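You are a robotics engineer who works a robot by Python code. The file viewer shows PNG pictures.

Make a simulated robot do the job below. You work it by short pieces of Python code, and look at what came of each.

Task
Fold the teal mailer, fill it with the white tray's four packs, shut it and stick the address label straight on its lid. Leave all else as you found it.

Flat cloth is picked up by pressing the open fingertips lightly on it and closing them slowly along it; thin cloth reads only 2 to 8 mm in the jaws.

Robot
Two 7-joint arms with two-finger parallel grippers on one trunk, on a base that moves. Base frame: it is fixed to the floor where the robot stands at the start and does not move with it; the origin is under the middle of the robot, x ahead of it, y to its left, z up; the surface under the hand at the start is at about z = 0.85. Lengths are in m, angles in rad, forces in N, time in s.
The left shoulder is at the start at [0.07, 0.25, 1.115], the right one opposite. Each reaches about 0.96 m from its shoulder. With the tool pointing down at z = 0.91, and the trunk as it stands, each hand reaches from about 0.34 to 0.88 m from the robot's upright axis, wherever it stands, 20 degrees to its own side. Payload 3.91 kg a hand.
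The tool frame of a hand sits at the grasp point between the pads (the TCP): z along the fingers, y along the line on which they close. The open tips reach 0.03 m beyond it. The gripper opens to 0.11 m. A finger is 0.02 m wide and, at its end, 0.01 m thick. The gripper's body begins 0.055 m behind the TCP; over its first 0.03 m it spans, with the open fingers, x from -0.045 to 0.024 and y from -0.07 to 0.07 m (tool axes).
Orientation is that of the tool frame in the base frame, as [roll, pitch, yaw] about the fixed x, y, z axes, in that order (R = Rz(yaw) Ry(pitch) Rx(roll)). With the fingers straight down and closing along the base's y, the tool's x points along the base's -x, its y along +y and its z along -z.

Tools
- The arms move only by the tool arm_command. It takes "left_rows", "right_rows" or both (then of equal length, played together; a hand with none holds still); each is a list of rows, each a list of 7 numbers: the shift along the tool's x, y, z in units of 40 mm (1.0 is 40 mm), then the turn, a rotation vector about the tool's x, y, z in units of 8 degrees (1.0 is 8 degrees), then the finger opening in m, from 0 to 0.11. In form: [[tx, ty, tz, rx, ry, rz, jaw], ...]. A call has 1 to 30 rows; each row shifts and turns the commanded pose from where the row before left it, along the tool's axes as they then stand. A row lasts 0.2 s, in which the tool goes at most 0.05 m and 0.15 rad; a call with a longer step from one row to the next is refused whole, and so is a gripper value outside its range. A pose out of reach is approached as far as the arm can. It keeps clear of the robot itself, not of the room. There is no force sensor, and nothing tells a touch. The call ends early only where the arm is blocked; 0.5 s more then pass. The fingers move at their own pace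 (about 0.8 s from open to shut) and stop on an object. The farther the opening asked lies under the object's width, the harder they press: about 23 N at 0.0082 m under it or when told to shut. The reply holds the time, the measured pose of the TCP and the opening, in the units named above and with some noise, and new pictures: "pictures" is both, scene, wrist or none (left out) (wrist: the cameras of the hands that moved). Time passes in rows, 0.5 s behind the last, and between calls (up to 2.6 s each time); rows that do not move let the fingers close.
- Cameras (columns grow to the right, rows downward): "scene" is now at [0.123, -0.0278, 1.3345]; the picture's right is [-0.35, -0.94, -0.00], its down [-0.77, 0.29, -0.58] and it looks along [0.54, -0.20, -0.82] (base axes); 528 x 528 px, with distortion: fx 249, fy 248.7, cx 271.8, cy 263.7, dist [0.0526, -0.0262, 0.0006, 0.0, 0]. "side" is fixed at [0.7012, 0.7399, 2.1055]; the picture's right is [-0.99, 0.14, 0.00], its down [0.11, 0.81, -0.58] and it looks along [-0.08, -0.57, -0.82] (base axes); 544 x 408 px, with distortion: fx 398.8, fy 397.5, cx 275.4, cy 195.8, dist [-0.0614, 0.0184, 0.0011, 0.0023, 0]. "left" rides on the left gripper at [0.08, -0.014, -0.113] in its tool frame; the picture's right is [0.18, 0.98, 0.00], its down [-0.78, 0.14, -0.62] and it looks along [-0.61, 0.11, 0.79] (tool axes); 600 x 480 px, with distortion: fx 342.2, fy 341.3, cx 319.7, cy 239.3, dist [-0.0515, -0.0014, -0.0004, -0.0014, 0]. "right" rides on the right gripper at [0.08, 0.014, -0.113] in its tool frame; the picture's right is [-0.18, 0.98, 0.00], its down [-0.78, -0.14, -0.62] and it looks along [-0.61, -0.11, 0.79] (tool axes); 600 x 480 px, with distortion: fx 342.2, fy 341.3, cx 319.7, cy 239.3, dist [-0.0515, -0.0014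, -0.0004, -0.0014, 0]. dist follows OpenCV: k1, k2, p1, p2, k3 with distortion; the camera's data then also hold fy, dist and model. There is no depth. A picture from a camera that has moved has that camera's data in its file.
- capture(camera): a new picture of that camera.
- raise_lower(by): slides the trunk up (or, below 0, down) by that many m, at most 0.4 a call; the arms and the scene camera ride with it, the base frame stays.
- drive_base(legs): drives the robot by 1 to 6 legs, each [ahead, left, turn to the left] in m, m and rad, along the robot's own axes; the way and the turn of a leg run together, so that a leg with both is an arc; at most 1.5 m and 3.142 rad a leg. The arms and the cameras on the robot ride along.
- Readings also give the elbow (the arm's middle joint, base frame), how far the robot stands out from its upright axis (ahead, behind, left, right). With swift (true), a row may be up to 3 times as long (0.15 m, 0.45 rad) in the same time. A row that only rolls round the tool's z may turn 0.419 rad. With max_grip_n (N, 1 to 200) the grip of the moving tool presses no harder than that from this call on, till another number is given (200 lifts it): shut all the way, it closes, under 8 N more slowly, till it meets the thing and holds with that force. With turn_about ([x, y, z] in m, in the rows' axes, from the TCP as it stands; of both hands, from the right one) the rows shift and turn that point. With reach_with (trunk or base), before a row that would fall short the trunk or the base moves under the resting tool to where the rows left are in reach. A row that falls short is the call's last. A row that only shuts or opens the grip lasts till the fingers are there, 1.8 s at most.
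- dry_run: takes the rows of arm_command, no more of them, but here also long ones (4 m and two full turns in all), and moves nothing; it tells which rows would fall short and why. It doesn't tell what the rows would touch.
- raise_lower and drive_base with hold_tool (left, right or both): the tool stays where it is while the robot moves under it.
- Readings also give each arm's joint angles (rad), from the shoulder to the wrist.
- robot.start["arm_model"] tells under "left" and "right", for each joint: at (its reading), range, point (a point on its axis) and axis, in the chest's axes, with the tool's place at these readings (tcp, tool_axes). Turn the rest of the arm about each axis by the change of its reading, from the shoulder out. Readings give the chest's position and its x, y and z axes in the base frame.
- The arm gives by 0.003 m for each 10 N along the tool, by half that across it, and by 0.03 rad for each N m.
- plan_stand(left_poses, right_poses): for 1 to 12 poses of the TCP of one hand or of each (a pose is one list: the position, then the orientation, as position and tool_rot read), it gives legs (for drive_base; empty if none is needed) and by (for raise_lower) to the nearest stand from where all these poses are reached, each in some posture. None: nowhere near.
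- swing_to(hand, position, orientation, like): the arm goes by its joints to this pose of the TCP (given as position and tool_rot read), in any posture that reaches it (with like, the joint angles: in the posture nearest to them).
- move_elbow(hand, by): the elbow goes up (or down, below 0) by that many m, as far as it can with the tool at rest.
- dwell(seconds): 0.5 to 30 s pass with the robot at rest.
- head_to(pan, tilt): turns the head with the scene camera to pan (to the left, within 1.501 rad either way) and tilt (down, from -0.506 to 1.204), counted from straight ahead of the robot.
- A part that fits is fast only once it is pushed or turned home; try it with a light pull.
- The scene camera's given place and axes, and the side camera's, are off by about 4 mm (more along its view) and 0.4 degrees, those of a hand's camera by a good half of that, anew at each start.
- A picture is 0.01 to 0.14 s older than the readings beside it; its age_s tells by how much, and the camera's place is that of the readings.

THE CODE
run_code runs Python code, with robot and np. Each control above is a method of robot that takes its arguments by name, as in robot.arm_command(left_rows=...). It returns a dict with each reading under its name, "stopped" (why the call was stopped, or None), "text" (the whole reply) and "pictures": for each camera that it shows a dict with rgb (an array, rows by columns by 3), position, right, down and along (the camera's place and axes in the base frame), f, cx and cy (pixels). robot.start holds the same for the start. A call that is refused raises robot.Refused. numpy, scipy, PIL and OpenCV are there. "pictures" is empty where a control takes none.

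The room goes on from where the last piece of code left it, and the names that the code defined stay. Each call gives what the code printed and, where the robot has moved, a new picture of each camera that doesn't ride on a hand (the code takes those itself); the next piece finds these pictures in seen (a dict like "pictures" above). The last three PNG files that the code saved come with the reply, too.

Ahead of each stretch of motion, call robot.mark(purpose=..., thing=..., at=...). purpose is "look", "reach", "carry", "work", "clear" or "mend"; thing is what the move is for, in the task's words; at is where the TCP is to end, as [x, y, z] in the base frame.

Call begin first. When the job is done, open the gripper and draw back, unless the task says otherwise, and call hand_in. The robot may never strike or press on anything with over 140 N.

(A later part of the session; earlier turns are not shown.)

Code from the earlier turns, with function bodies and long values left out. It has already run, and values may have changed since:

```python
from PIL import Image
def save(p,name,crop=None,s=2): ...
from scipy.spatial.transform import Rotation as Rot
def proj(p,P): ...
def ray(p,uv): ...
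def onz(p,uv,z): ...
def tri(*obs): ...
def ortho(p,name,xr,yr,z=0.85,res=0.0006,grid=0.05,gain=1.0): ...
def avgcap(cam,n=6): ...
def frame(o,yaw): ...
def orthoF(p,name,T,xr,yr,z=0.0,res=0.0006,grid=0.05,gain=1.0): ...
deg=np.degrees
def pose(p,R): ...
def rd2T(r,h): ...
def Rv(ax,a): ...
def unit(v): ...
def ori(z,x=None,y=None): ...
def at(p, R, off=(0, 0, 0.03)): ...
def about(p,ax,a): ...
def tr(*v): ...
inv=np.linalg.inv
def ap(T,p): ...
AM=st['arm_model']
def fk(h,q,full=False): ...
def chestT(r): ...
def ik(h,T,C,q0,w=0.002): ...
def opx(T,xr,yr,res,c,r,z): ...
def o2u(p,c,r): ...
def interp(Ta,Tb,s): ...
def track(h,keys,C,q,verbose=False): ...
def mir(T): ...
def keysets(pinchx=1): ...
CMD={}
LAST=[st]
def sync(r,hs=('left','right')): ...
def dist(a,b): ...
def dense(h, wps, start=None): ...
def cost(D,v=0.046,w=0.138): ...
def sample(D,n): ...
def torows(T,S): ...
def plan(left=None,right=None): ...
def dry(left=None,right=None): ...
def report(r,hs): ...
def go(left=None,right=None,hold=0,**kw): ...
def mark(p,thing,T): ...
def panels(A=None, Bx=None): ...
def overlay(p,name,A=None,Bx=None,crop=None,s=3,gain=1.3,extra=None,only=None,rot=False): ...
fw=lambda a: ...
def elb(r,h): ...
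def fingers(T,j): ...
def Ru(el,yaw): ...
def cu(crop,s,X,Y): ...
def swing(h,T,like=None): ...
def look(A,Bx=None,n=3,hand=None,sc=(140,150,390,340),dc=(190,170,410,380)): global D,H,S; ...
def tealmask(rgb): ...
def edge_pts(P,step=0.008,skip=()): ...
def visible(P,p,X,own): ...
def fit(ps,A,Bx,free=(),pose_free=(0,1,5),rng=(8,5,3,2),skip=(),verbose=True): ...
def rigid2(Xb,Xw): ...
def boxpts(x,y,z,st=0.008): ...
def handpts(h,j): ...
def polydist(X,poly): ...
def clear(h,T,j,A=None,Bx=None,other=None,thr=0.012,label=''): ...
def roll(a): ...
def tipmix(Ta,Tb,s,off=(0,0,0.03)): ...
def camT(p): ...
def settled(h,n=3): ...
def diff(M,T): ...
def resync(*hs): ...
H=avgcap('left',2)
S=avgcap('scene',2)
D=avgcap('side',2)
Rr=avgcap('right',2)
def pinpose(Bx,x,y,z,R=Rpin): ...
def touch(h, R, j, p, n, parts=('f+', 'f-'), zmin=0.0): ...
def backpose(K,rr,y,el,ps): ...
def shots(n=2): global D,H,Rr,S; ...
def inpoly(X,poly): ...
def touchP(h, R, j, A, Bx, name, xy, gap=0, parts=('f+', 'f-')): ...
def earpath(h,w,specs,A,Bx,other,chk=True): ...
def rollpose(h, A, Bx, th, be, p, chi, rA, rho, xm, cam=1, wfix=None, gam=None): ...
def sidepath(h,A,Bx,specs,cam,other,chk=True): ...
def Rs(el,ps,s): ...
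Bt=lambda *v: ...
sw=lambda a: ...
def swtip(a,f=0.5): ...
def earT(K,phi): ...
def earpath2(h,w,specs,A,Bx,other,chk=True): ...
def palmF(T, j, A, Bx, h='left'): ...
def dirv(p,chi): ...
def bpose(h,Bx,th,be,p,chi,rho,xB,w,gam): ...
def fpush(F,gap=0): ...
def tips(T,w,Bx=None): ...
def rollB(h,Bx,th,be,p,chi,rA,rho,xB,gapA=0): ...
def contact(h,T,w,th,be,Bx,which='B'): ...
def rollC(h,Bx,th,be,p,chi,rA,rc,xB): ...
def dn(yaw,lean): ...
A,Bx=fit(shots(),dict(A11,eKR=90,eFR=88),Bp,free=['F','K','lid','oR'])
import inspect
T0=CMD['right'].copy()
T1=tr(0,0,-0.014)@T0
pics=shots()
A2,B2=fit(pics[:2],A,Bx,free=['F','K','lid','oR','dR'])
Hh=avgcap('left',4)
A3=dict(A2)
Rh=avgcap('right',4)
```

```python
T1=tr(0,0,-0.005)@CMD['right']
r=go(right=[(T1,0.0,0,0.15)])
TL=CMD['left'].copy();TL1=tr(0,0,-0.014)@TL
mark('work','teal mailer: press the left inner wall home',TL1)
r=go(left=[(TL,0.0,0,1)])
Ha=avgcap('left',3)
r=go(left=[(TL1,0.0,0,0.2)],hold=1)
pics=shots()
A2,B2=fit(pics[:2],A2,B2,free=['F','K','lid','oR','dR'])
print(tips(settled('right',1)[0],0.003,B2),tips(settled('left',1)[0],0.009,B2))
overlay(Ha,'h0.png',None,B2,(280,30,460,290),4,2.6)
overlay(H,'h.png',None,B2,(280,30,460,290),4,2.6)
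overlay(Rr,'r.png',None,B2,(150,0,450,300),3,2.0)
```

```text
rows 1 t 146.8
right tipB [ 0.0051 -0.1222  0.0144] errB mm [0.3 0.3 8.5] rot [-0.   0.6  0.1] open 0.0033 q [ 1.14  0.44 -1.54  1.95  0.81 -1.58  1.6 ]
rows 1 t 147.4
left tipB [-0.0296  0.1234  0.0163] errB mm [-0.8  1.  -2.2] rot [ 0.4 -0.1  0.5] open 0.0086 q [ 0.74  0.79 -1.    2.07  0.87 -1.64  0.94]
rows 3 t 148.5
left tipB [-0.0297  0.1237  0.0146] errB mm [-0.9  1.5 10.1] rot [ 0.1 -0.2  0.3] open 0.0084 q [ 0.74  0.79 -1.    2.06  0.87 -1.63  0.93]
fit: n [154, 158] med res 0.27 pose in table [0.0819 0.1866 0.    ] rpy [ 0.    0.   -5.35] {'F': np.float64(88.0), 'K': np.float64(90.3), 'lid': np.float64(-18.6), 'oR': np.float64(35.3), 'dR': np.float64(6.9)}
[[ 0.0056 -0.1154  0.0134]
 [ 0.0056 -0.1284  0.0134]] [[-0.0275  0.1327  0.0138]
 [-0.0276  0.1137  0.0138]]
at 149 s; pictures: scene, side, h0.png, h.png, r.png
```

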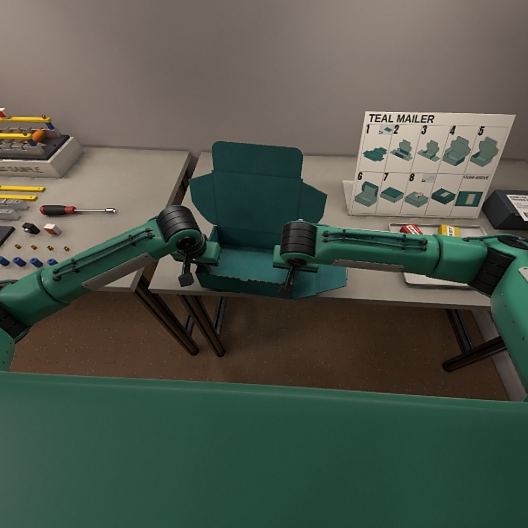

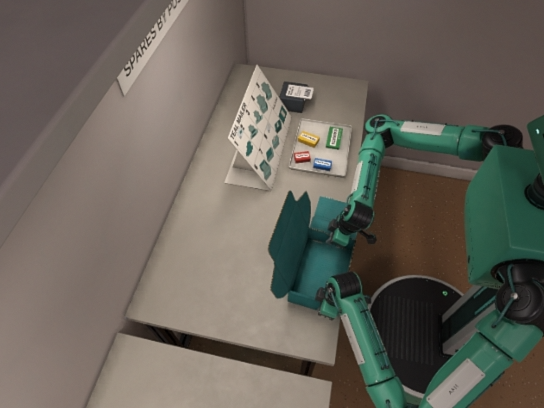

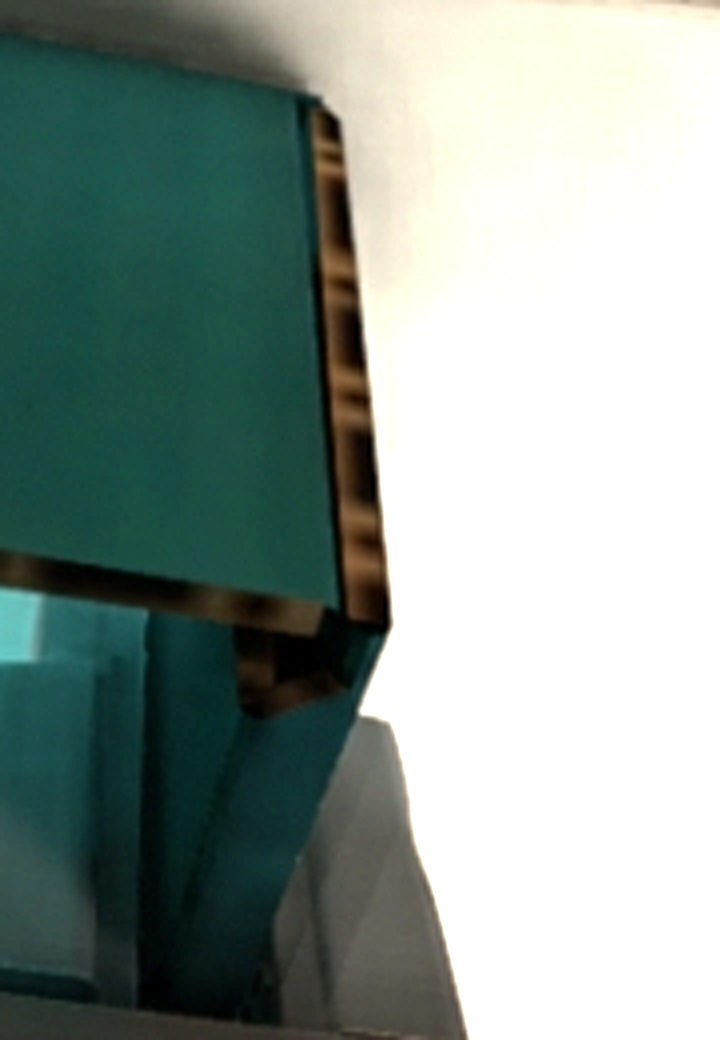

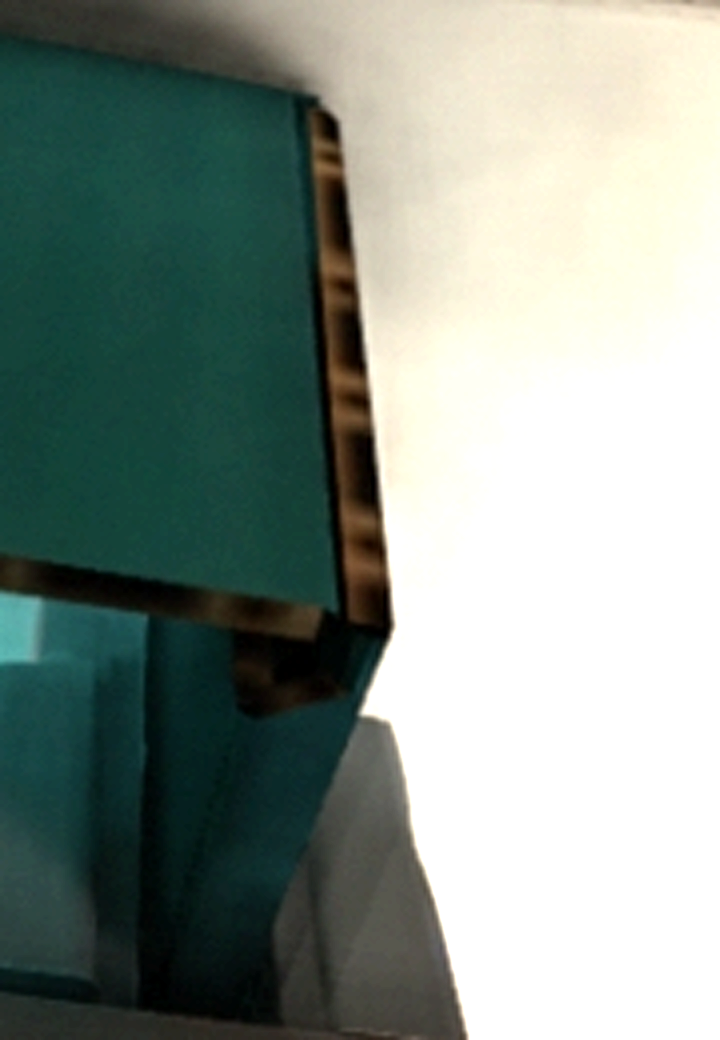

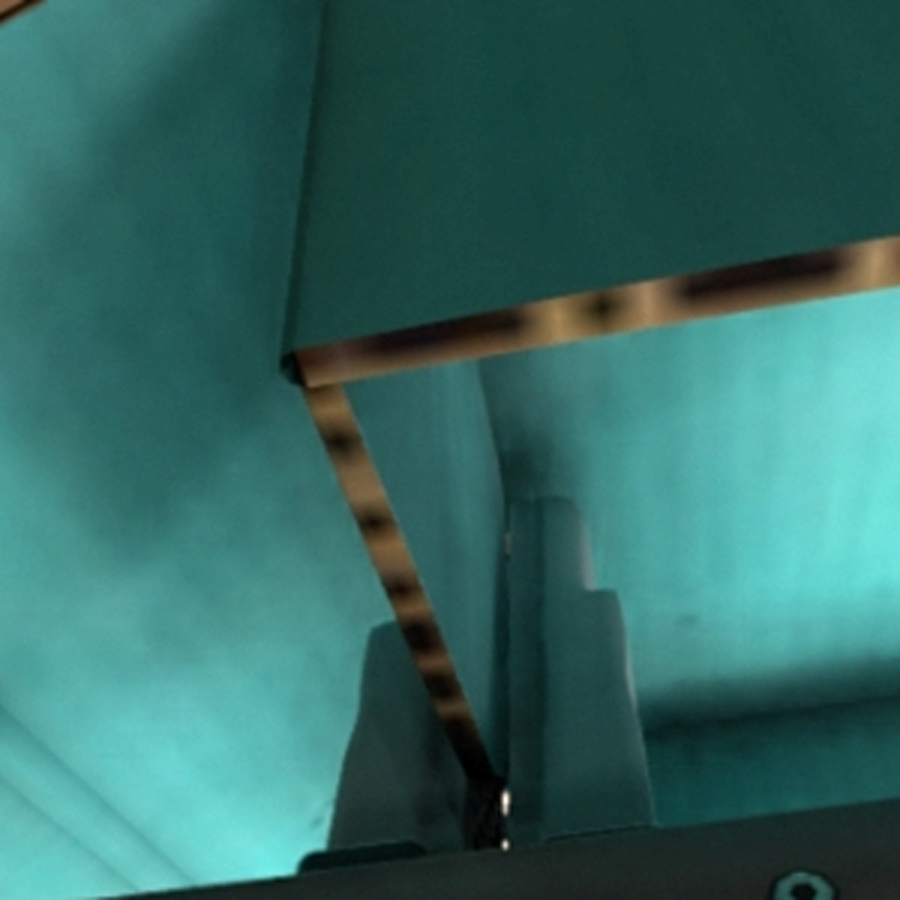

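```python
print(LAST[0]['text'][:1500])
Hb=avgcap('left',4)
TL2=tr(0,0,-0.008)@CMD['left']
mark('work','teal mailer: press the left inner wall home',TL2)
r=go(left=[(TL2,0.0,0,0.2)],hold=2)
Hc=avgcap('left',4)
a=overlay(Hb,None,None,B2,(320,150,400,260),7,3.0);b=overlay(Hc,None,None,B2,(320,150,400,260),7,3.0)
Image.fromarray(np.hstack([a,b])).save('h.png')
```

```text
time: 148.5
left_position: [0.4925, 0.3289, 0.8939]
left_tool_rot: [3.14, 0.213, 2.692]
left_opening: 0.0084
left_joint angles: [0.737, 0.787, -0.997, 2.059, 0.866, -1.627, 0.932]
left_elbow: [0.3788, 0.7026, 1.022]
right_position: [0.4121, 0.0946, 0.8921]
right_tool_rot: [-3.14, 0.342, 2.693]
right_opening: 0.0026
right_joint angles: [1.138, 0.436, -1.539, 1.939, 0.808, -1.58, 1.595]
right_elbow: [0.1887, -0.2101, 1.0797]
left joints allow a turn about the tool's z of: [4.189, -2.618]
trunk travel left (down, up): [-0.669, 0.271]
robot x, y, heading: [-0.0592, 0.3066, -0.351]
stands out: [0.545, 0.29, 0.604, 0.464]
chest position: [-0.0573, 0.3075, 1.2334]
chest axes: [[0.9396, -0.3423, -0.0002], [0.3423, 0.9396, -0.0007], [0.0004, 0.0006, 1.0]]
head pan, tilt: [0.051, 0.951]
rows 3 t 149.2
left tipB [-0.0279  0.1233  0.0088] errB mm [ 0.5  1.  12.3] rot [ 0.2 -0.8  0.3] open 0.0085 q [ 0.73  0.79 -1.    2.05  0.85 -1.61  0.93]
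at 149 s; pictures: scene, side, h.png
```

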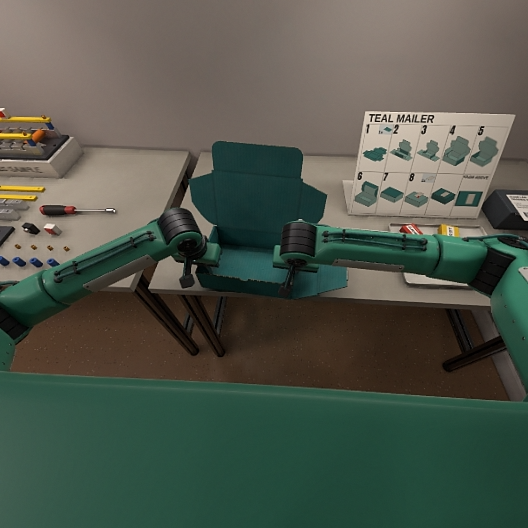

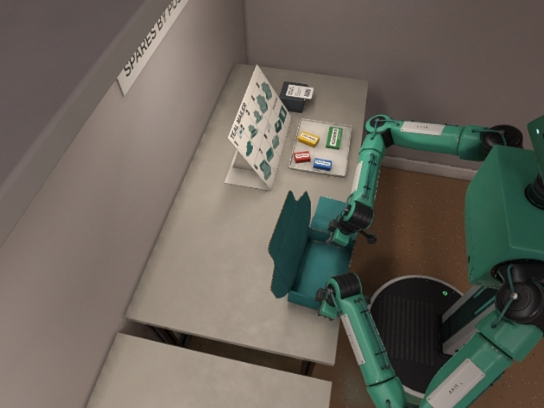

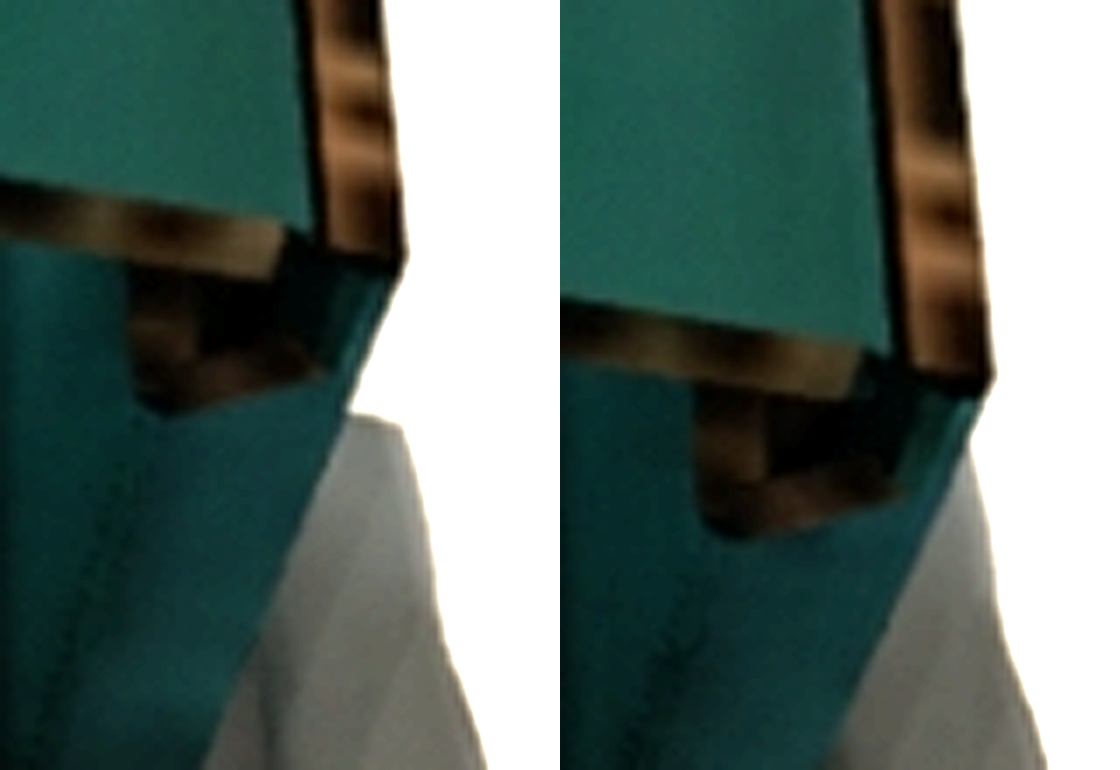

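```python
TL3=tr(0,0,0.015)@CMD['left']
mark('work','teal mailer: check that the left inner wall holds',TL3)
r=go(left=[(TL3,0.0,0,0.3)])
r=go(left=[(TL3,0.018,0,1)])
Hd=avgcap('left',4)
a=overlay(Hc,None,None,B2,(260,120,420,300),4,3.0);b=overlay(Hd,None,None,B2,(260,120,420,300),4,3.0)
Image.fromarray(np.hstack([a,b])).save('h.png')
```

```text
rows 2 t 150.0
left tipB [-0.0274  0.1234  0.0099] errB mm [ 1.1  1.  -1.6] rot [ 0.4 -0.7  0.4] open 0.0085 q [ 0.73  0.79 -1.    2.07  0.85 -1.62  0.94]
rows 1 t 150.6
left tipB [-0.0285  0.1224  0.0101] errB mm [ 0.5  0.1 -1.3] rot [ 0.2  0.3 -0.1] open 0.018 q [ 0.74  0.78 -1.    2.06  0.87 -1.63  0.93]
at 151 s; pictures: scene, side, h.png
```

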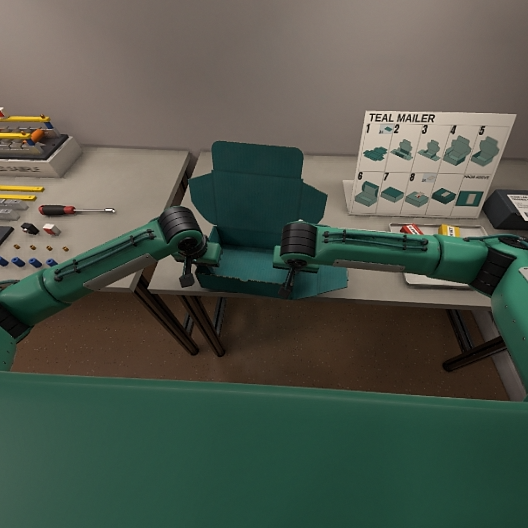

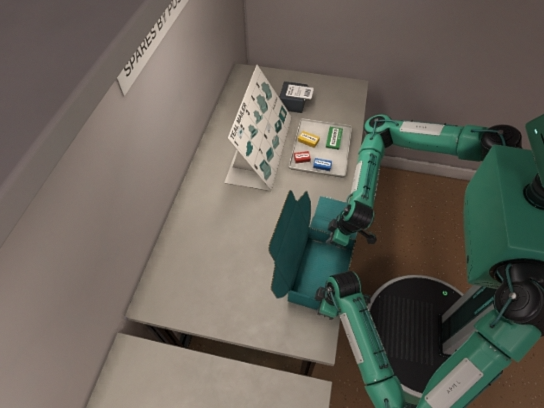

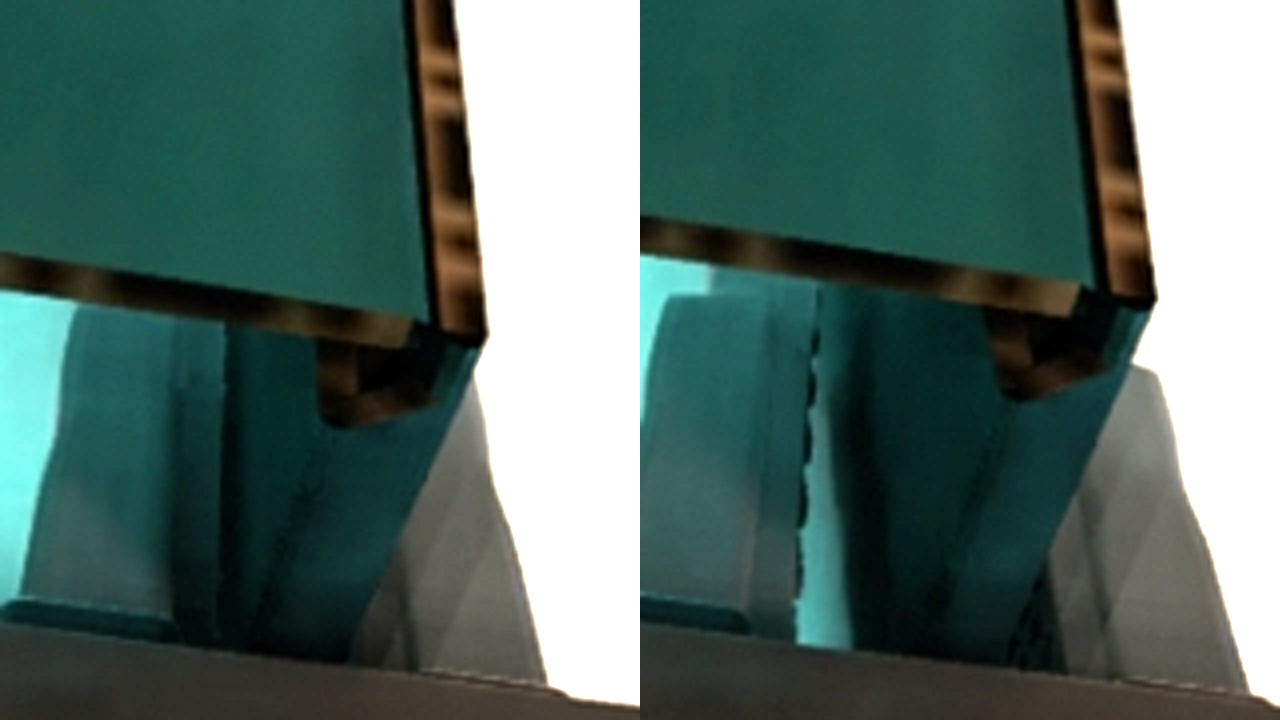

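```python
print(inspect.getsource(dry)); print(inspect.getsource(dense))
print(np.round(inv(B2)@CMD['left'],3))
Rw=CMD['left'][:3,:3]
def leanL(T,d,dx,z):
    tip=ap(T,[[0,0,.03]])[0];ax=T[:3,1]*np.sign(T[:3,1]@B2[:3,1]);fw=np.cross(ax,[0,0,1])
    p=tip+fw*dx;p[2]=0.85+z
    return at(p,Rv(ax,-d)@T[:3,:3])
P1=leanL(CMD['left'],20,0.030,0.027)
print(np.round(inv(B2)@P1,3),tips(P1,0.018,B2),ap(inv(B2)@P1,[[.02,0,-.055],[.024,0,-.055],[-.02,0,-.055]]))
A2['iL']=175
clear('left',P1,0.018,A2,B2,other=(CMD['right'],0.003),thr=0.008)
dry(left=[(P1,0.018,0,0.4)])
```

```text
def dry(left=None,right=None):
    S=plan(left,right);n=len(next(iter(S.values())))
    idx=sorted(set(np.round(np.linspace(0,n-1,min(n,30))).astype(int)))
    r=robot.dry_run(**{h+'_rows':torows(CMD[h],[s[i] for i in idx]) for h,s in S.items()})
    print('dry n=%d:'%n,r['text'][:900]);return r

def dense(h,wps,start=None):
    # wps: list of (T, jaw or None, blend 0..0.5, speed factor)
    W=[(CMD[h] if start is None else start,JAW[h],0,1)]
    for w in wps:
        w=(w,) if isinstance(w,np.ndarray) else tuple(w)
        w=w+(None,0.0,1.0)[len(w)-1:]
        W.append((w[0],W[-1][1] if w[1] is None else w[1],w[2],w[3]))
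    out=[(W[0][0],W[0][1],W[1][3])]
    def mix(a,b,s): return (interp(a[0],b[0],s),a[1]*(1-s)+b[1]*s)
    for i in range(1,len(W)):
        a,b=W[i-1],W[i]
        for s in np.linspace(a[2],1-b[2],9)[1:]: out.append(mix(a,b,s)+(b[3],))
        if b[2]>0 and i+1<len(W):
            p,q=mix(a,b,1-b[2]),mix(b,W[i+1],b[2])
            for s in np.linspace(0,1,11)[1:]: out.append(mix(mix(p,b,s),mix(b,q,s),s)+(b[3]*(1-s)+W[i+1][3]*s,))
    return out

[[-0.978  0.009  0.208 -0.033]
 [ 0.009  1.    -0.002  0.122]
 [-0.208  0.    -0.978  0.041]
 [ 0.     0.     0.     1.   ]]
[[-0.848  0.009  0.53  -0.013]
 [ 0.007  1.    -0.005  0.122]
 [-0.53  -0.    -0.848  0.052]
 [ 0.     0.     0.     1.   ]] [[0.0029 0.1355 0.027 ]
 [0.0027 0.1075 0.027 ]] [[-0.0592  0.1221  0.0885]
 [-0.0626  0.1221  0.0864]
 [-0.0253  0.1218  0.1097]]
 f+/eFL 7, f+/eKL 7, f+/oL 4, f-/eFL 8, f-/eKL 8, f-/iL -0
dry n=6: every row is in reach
at 151 s; pictures: scene, side
```

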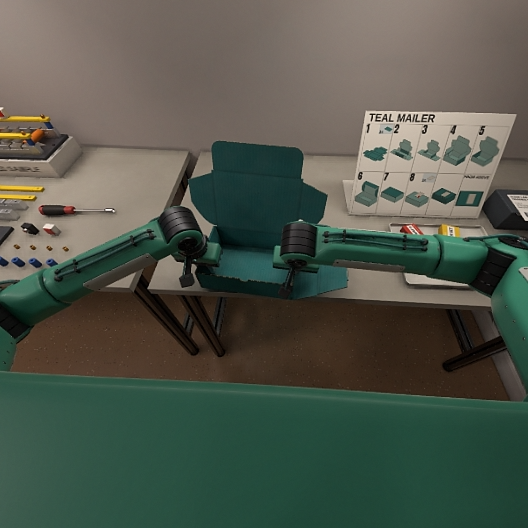

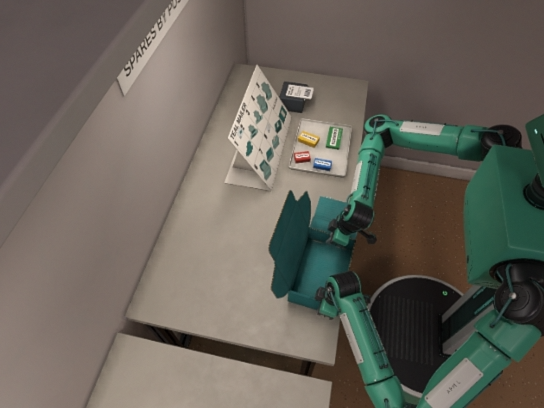

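```python
P1=leanL(CMD['left'],20,0.028,0.025)
P2=tr(*(B2[:3,0]*0.003))@tr(0,0,-0.023)@P1
mark('work','teal mailer: press the left inner wall out and its top down',P2)
r=go(left=[(P1,0.016,0,0.4)])
r=go(left=[(P1,0.004,0,1)])
He=avgcap('left',3)
r=go(left=[(P2,0.004,0,0.2)],hold=1)
Hf=avgcap('left',3)
print(tips(settled('left',1)[0],0.009,B2),ap(inv(B2)@settled('left',1)[0],[[.02,0,-.055],[.024,0,-.055]]))
a=overlay(He,None,None,B2,(250,100,450,330),3,3.0);b=overlay(Hf,None,None,B2,(250,100,450,330),3,3.0)
Image.fromarray(np.hstack([a,b])).save('h.png')
save(Hf,'h2.png',None,1.5)
```

```text
rows 6 t 152.2
left tipB [-0.0014  0.1226  0.0248] errB mm [-0.5  0.5 -0.1] rot [-0.3  0.4  0.1] open 0.017 q [ 0.65  0.84 -1.    2.16  0.53 -1.42  1.  ]
rows 1 t 152.9
left tipB [-0.0009  0.1231  0.025 ] errB mm [-0.1  0.8 -0. ] rot [ 0.3 -0.   0.2] open 0.0092 q [ 0.65  0.84 -1.    2.16  0.52 -1.42  1.  ]
rows 5 t 154.6
left tipB [-0.0004  0.1238  0.016 ] errB mm [-2.5  1.4 14.1] rot [0.3 0.4 0.1] open 0.0094 q [ 0.65  0.83 -1.02  2.14  0.52 -1.4   1.  ]
[[0.0008 0.1318 0.016 ]
 [0.0007 0.1128 0.0159]] [[-0.0609  0.1225  0.0778]
 [-0.0643  0.1225  0.0757]]
at 155 s; pictures: scene, side, h.png, h2.png
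```

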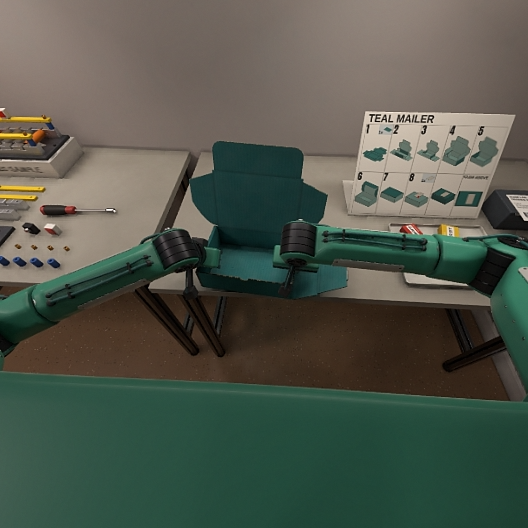

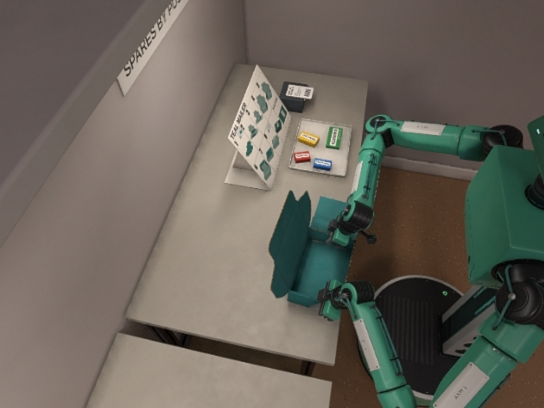

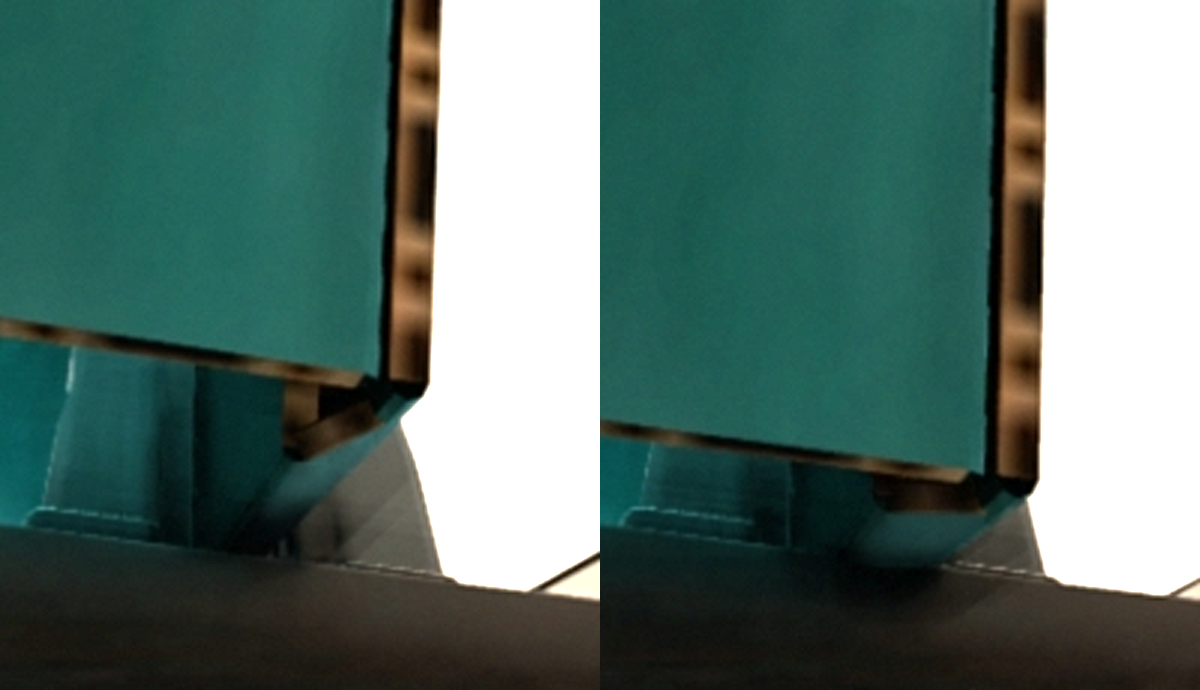

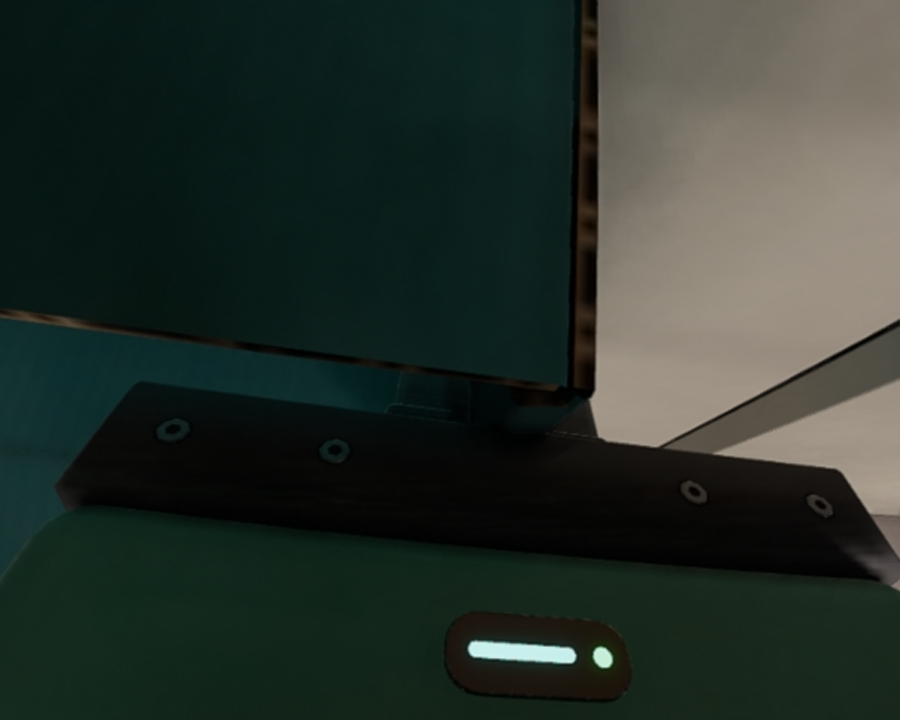

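```python
r=go(left=[(P2,0.0,0,1)])
Hf=avgcap('left',3)
mark('work','teal mailer: check that the left inner wall holds',P1)
r=go(left=[(P1,0.0,0,0.3)])
r=go(left=[(P1,0.02,0,1)])
Hg=avgcap('left',3)
a=overlay(Hf,None,None,B2,(250,100,450,330),3,3.0);b=overlay(Hg,None,None,B2,(250,100,450,330),3,3.0)
Image.fromarray(np.hstack([a,b])).save('h.png')
```

```text
rows 1 t 155.2
left tipB [-0.0005  0.1238  0.0158] errB mm [-2.5  1.5 14. ] rot [0.2 0.4 0.2] open 0.0093 q [ 0.65  0.84 -1.02  2.14  0.52 -1.4   1.  ]
rows 2 t 156.0
left tipB [-0.0006  0.1233  0.0225] errB mm [ 0.4  0.7 -2.4] rot [0.9 0.4 0.4] open 0.0094 q [ 0.66  0.84 -1.02  2.16  0.52 -1.43  1.01]
rows 1 t 157.5
left tipB [-0.0021  0.122   0.025 ] errB mm [-1.3 -0.1 -0. ] rot [-0.1 -0.1 -0. ] open 0.0203 q [ 0.65  0.84 -1.01  2.17  0.52 -1.41  1.01]
at 158 s; pictures: scene, side, h.png
```

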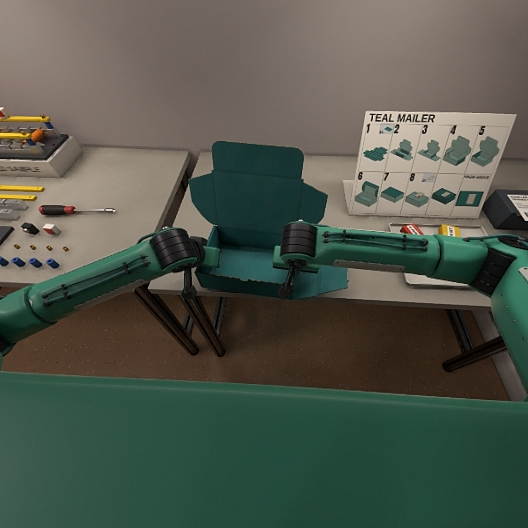

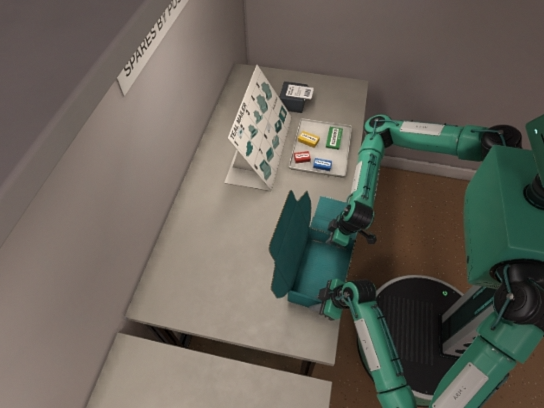

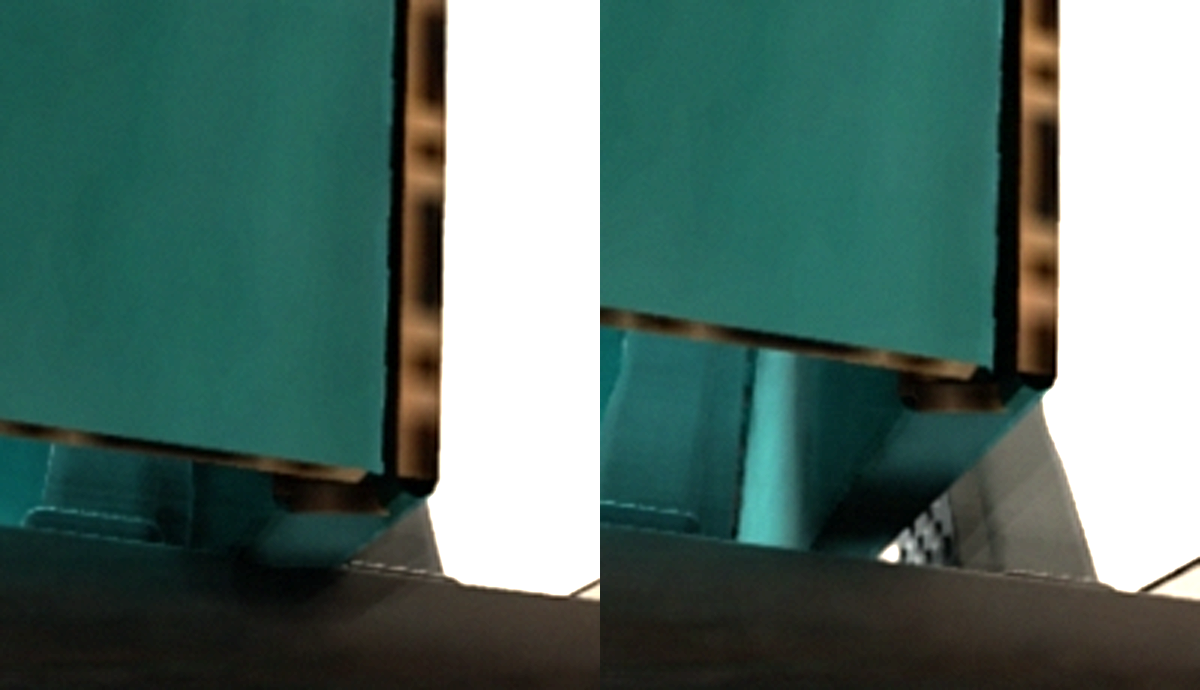

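```python
pics=shots()
A2.update(iL=180,oL=90)
A2,B2=fit(pics[:2],A2,B2,free=['F','K','lid','oR','iR','dR'])
overlay(S,'s.png',A2,B2,(170,120,370,320),5,1.5)
overlay(D,'d.png',A2,B2,(250,180,370,330),7,1.5)
```

```text
fit: n [156, 160] med res 0.27 pose in table [0.0822 0.1861 0.    ] rpy [ 0.    0.   -5.67] {'F': np.float64(89.1), 'K': np.float64(90.5), 'lid': np.float64(-18.2), 'oR': np.float64(32.4), 'iR': np.float64(4.6), 'dR': np.float64(6.4)}
at 158 s; pictures: s.png, d.png
```

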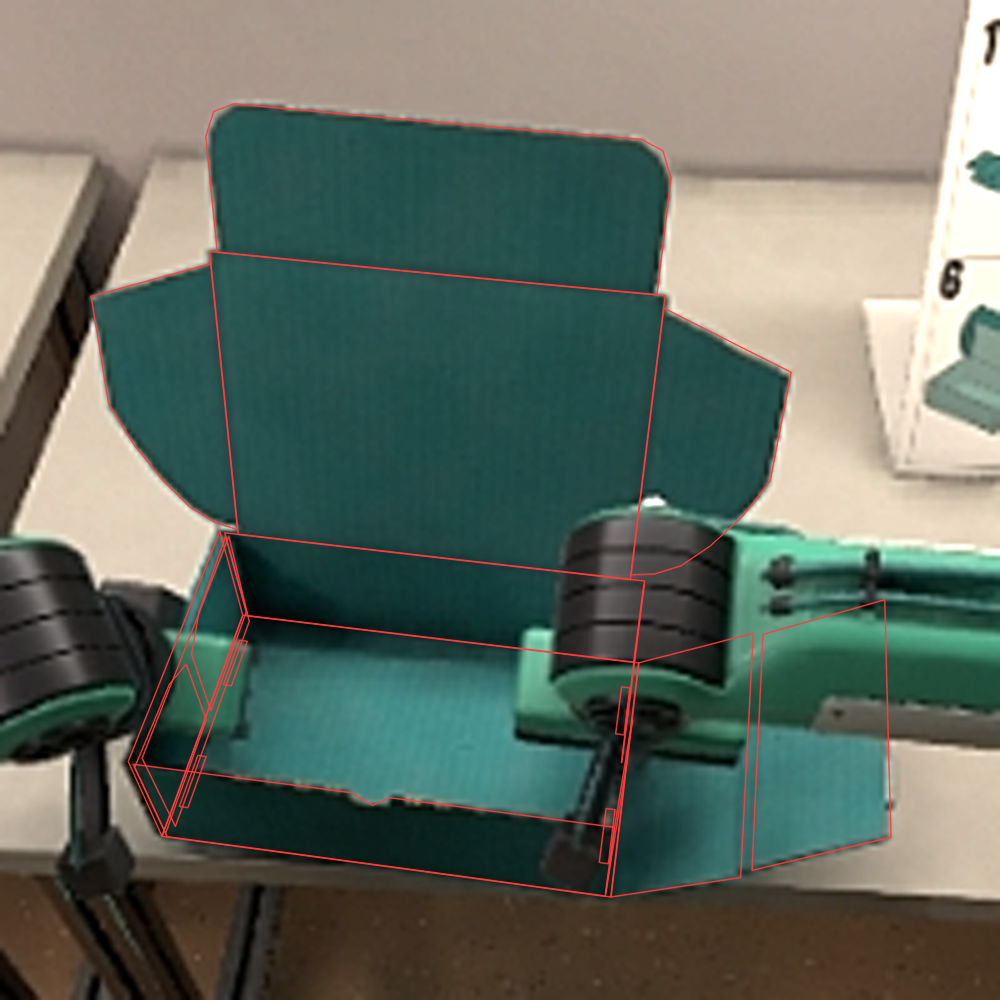

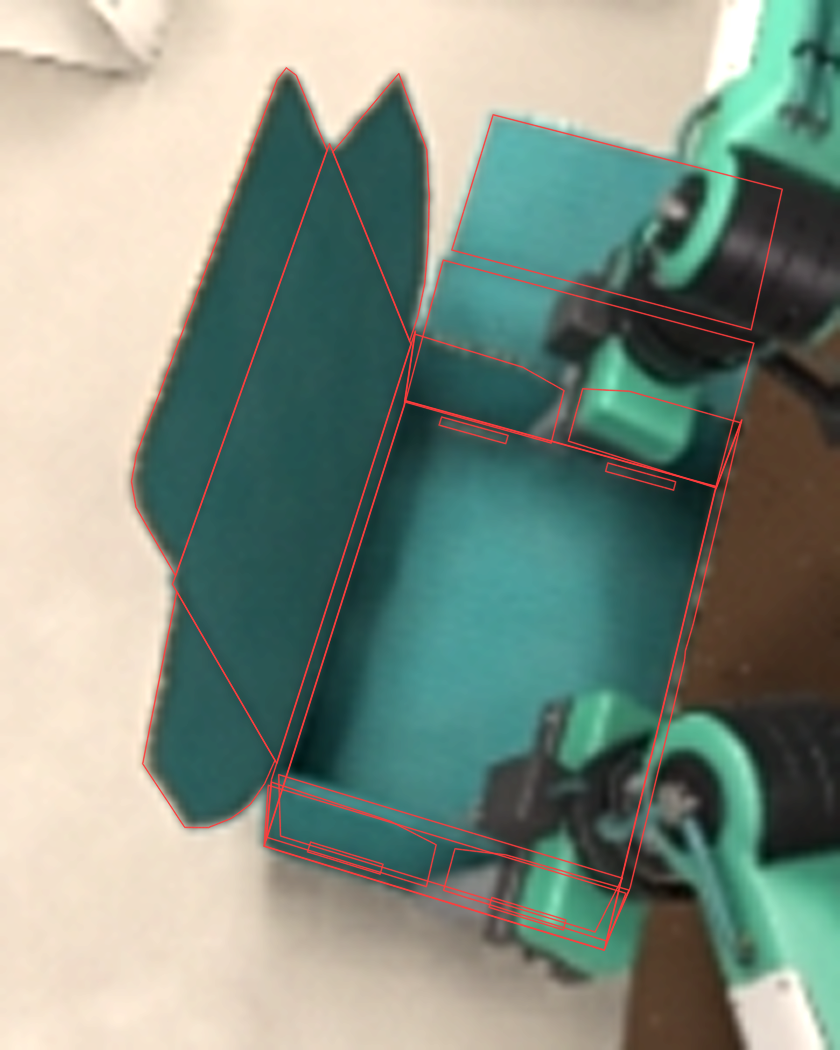

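```python
A=dict(A2);Bx=B2.copy();B=B2.copy()
print('robot in box',ap(inv(Bx),[-0.0592,0.3066,0.85]))
h='right';xB=-0.010
specs=[(80,44,13,14,.056,.054),(87,52,17,14,.056,.05),(86,76,27,14,.058,.05),(90,92,38,14,.057,.046),(90,105,46,13,.054,.048),(90,118,52,11,.05,.049),(90,132,56,7,.044,.05),(90,146,58,3,.038,.051),(90,159,58,0,.031,.052)]
RP=[]
for sp in specs:
    T,w=rollC(h,Bx,*sp,xB);RP.append((T,w))
    a=dict(A,oR=sp[0],iR=sp[1])
    print(sp,'w %.3f'%w,tips(T,w,Bx).tolist(),'cB',np.round(contact(h,T,w,sp[0],sp[1],Bx),3),'cA',np.round(contact(h,T,w,sp[0],sp[1],Bx,'A'),3),'y',np.round((inv(Bx)@T)[:3,1],2))
    clear(h,T,w,a,Bx,other=(CMD['left'],0.01),thr=0.008,label='     ')
```

```text
robot in box [-0.522  -0.1373  0.    ]
(80, 44, 13, 14, 0.056, 0.054) w 0.077 [[-0.01, -0.1149, 0.1348], [-0.0212, -0.147, 0.0545]] cB [-0.014  0.054 -0.   ] cA [-0.024  0.056  0.   ] y [0.13 0.37 0.92]
      f+/iR 0, f-/oR -0
(87, 52, 17, 14, 0.056, 0.05) w 0.072 [[-0.01, -0.0951, 0.125], [-0.0202, -0.1401, 0.0568]] cB [-0.014  0.05  -0.   ] cA [-0.023  0.055  0.   ] y [0.12 0.55 0.83]
      f+/iR 0, f-/eFR 4, f-/oR -0
(86, 76, 27, 14, 0.058, 0.05) w 0.067 [[-0.01, -0.0821, 0.1077], [-0.0214, -0.1402, 0.0586]] cB [-0.016  0.05  -0.   ] cA [-0.025  0.054 -0.   ] y [0.15 0.76 0.64]
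      f+/iR 0, f-/eFR 5, f-/oR 0
(90, 92, 38, 14, 0.057, 0.046) w 0.059 [[-0.01, -0.0744, 0.0894], [-0.0198, -0.1352, 0.0585]] cB [-0.017  0.046 -0.   ] cA [-0.025  0.053 -0.   ] y [0.14 0.88 0.45]
      f+/iR 0, f-/eFR 1, f-/oR 0
(90, 105, 46, 13, 0.054, 0.048) w 0.057 [[-0.01, -0.0717, 0.0771], [-0.0184, -0.1343, 0.0555]] cB [-0.018  0.048 -0.   ] cA [-0.025  0.049 -0.   ] y [0.13 0.94 0.32]
      f+/iR 0, f-/eFR 1, f-/oR 0
(90, 118, 52, 11, 0.05, 0.049) w 0.052 [[-0.01, -0.0729, 0.0649], [-0.0156, -0.1334, 0.0515]] cB [-0.018  0.049 -0.   ] cA [-0.025  0.047 -0.   ] y [0.09 0.97 0.21]
      f+/iR 0, f-/eFR 1, f-/oR 0
(90, 132, 56, 7, 0.044, 0.05) w 0.046 [[-0.01, -0.0775, 0.0527], [-0.014, -0.1328, 0.0455]] cB [-0.019  0.05  -0.   ] cA [-0.023  0.043 -0.   ] y [0.07 0.99 0.13]
      f+/iR 0, f-/eFR 1, f-/oR 0
(90, 146, 58, 3, 0.038, 0.051) w 0.037 [[-0.01, -0.085, 0.0424], [-0.0122, -0.1322, 0.0395]] cB [-0.019  0.051 -0.   ] cA [-0.025  0.043 -0.   ] y [0.04 1.   0.06]
      f+/iR 0, f-/eFR 1, f-/eKR 8, f-/oR 0, f-/iR 7
(90, 159, 58, 0, 0.031, 0.052) w 0.028 [[-0.01, -0.0942, 0.034], [-0.0124, -0.1322, 0.0325]] cB [-0.017  0.052 -0.   ] cA [-0.034  0.051 -0.   ] y [0.06 1.   0.04]
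      f+/iR 0, f-/eFR 1, f-/eKR 8, f-/oR 0, f-/iR 6
at 158 s; pictures: none, as the robot has not moved
```

```python
gam=(inv(Bx)@RP[0][0])[:3,1]
LF=[]
for th,be,p,chi,rho,w in [(30,0,10,22,.060,.012),(38,4,10,21,.060,.016),(50,15,11,19,.058,.035),(62,27,12,17,.056,.055),(72,36,13,15,.055,.070)]:
    T,w=bpose(h,Bx,th,be,p,chi,rho,xB,w,gam);LF.append((T,w))
    print((th,be),tips(T,w,Bx).tolist(),'cB',np.round(contact(h,T,w,th,be,Bx),3))
    clear(h,T,w,dict(A,oR=th,iR=be),Bx,other=(CMD['left'],0.01),thr=0.010,label='     ')
T0=CMD['right']
tip0=ap(T0,[0,0,.03])
U1=T0@tr(0,0,-0.092)
Rl=LF[0][0][:3,:3]
def mixR(Ra,Rb,s): return interp(pose([0,0,0],Ra),pose([0,0,0],Rb),s)[:3,:3]
U2=at(ap(Bx,[-0.04,-0.20,0.135]),mixR(T0[:3,:3],Rl,0.35))
U3=at(ap(Bx,[-0.03,-0.295,0.115]),mixR(T0[:3,:3],Rl,0.75))
U4=at(ap(Bx,[-0.016,-0.285,0.062]),Rl)
print(deg(Rot.from_matrix(T0[:3,:3].T@Rl).magnitude()))
wps=[(U1,0.012,0.3,0.9),(U2,0.012,0.45,1),(U3,0.012,0.45,1),(U4,0.012,0.45,0.8),(LF[0][0],0.012,0,0.5)]
a=dict(A,oR=35,iR=2)
S_=plan(right=wps)['right']
for i,(T,j) in enumerate(S_): clear(h,T,j,a,Bx,other=(CMD['left'],0.01),thr=0.012,label=str(i)+str(np.round(ap(inv(Bx),ap(T,[0,0,.03])),3)))
r=LAST[0];C=chestT(r);q=np.array(r['right_joint angles'])
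PF=at(ap(Bx,[-0.006,-0.122,0.025]),Bx[:3,:3]@dn(0,32))
_=track(h,[('U1',U1),('U2',U2),('U3',U3),('U4',U4)]+[('L%d'%i,t[0]) for i,t in enumerate(LF)]+[('R%d'%i,t[0]) for i,t in enumerate(RP)]+[('PF',PF)],C,q,True)
print(AM[h]['range'])
dry(right=wps+[(T,w,0.4,0.35) for T,w in LF[1:]+RP]+[(PF,0.016,0,0.3)])
```

```text
(30, 0) [[-0.01, -0.253, 0.0621], [-0.011, -0.2604, 0.0414]] cB [-0.041  0.065  0.   ]
      f+/iR -1
(38, 4) [[-0.01, -0.241, 0.0834], [-0.0112, -0.2498, 0.0589]] cB [-0.034  0.063 -0.   ]
      f+/iR 0
(50, 15) [[-0.01, -0.2117, 0.1118], [-0.0132, -0.2274, 0.0697]] cB [-0.013  0.055  0.   ]
      f+/iR -0
(62, 27) [[-0.01, -0.1749, 0.1295], [-0.0163, -0.1982, 0.0691]] cB [-0.013  0.057 -0.   ]
      f+/iR -0
(72, 36) [[-0.01, -0.1419, 0.1348], [-0.0198, -0.1712, 0.061]] cB [-0.013  0.055 -0.   ]
      f+/iR 0
81.63650707306714
0[-0.001 -0.123  0.024] f+/eFR 1, f+/eKR -1, f-/eFR -1, f-/eKR 0, f-/oR 9
1[-0.015 -0.123  0.061] f+/eFR 4, f+/eKR 10, f-/eFR 0, f-/eKR 10
2[-0.027 -0.133  0.095] 
3[-0.032 -0.153  0.109] 
4[-0.035 -0.173  0.119] 
5[-0.037 -0.194  0.126] 
6[-0.037 -0.215  0.128] 
7[-0.036 -0.236  0.127] 
8[-0.034 -0.258  0.122] 
9[-0.031 -0.276  0.115] 
10[-0.027 -0.288  0.105] 
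11[-0.023 -0.29   0.089] 
12[-0.017 -0.284  0.069] 
13[-0.012 -0.267  0.055] 
14[-0.01  -0.257  0.052] 
U1         err 0.0000 q [ 1.25  0.44 -1.48  2.09  0.94 -1.71  1.69] elbowB [-0.09 -0.47  0.27]
U2         err 0.0000 q [ 1.13  0.82 -1.4   2.45  0.61 -1.48  1.95] elbowB [-0.18 -0.59  0.27]
U3         err 0.0136 q [ 0.64  1.24 -1.3   2.48 -0.21 -0.89  2.47] elbowB [-0.34 -0.69  0.27]
U4         err 0.0000 q [ 0.32  1.08 -1.2   2.29 -0.86 -0.9   2.97] elbowB [-0.37 -0.66  0.19]
L0         err 0.0000 q [ 0.29  0.97 -1.17  2.25 -0.84 -0.9   2.89] elbowB [-0.36 -0.64  0.16]
L1         err 0.0000 q [ 0.28  0.93 -1.12  2.29 -0.77 -0.94  2.78] elbowB [-0.36 -0.63  0.15]
L2         err 0.0000 q [ 0.29  0.83 -1.09  2.33 -0.67 -1.04  2.62] elbowB [-0.35 -0.6   0.12]
L3         err 0.0000 q [ 0.3   0.69 -1.08  2.33 -0.64 -1.15  2.48] elbowB [-0.33 -0.56  0.08]
L4         err 0.0000 q [ 0.29  0.56 -1.08  2.29 -0.66 -1.22  2.4 ] elbowB [-0.33 -0.52  0.06]
R0         err 0.0000 q [ 0.27  0.47 -1.08  2.25 -0.7  -1.24  2.35] elbowB [-0.33 -0.48  0.04]
R1         err 0.0000 q [ 0.32  0.43 -1.11  2.24 -0.61 -1.32  2.13] elbowB [-0.31 -0.47  0.04]
R2         err 0.0000 q [ 0.4   0.4  -1.1   2.25 -0.39 -1.47  1.82] elbowB [-0.28 -0.46  0.04]
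R3         err 0.0000 q [ 0.49  0.36 -1.08  2.22 -0.15 -1.61  1.6 ] elbowB [-0.25 -0.44  0.05]
R4         err 0.0000 q [ 0.54  0.33 -1.06  2.19  0.01 -1.71  1.48] elbowB [-0.23 -0.43  0.06]
R5         err 0.0000 q [ 0.59  0.31 -1.05  2.14  0.12 -1.78  1.39] elbowB [-0.21 -0.42  0.07]
R6         err 0.0000 q [ 0.62  0.3  -1.06  2.1   0.18 -1.83  1.35] elbowB [-0.2  -0.42  0.08]
R7         err 0.0000 q [ 0.65  0.3  -1.09  2.07  0.22 -1.86  1.31] elbowB [-0.2  -0.42  0.08]
R8         err 0.0000 q [ 0.65  0.31 -1.11  2.06  0.21 -1.87  1.33] elbowB [-0.2  -0.42  0.08]
PF         err 0.0000 q [ 0.67  0.35 -1.13  2.05  0.23 -1.83  1.28] elbowB [-0.19 -0.44  0.09]
[[-1.15192, 2.96706], [-0.40143, 2.56563], [-2.56563, 2.56563], [0.03491, 2.51327], [-2.86234, 2.86234], [-2.00713, 2.00713], [-3.00197, 3.00197]]
dry n=43: right hand would fall short: row 6, 7 (row 6: joint 4 at its end (1 is at the shoulder); short by 0.013 m and 0.07 rad; another posture of the arm reaches the last pose; with reach_with the robot looks for a place from which the rows are in reach)
at 158 s; pictures: scene, side
```

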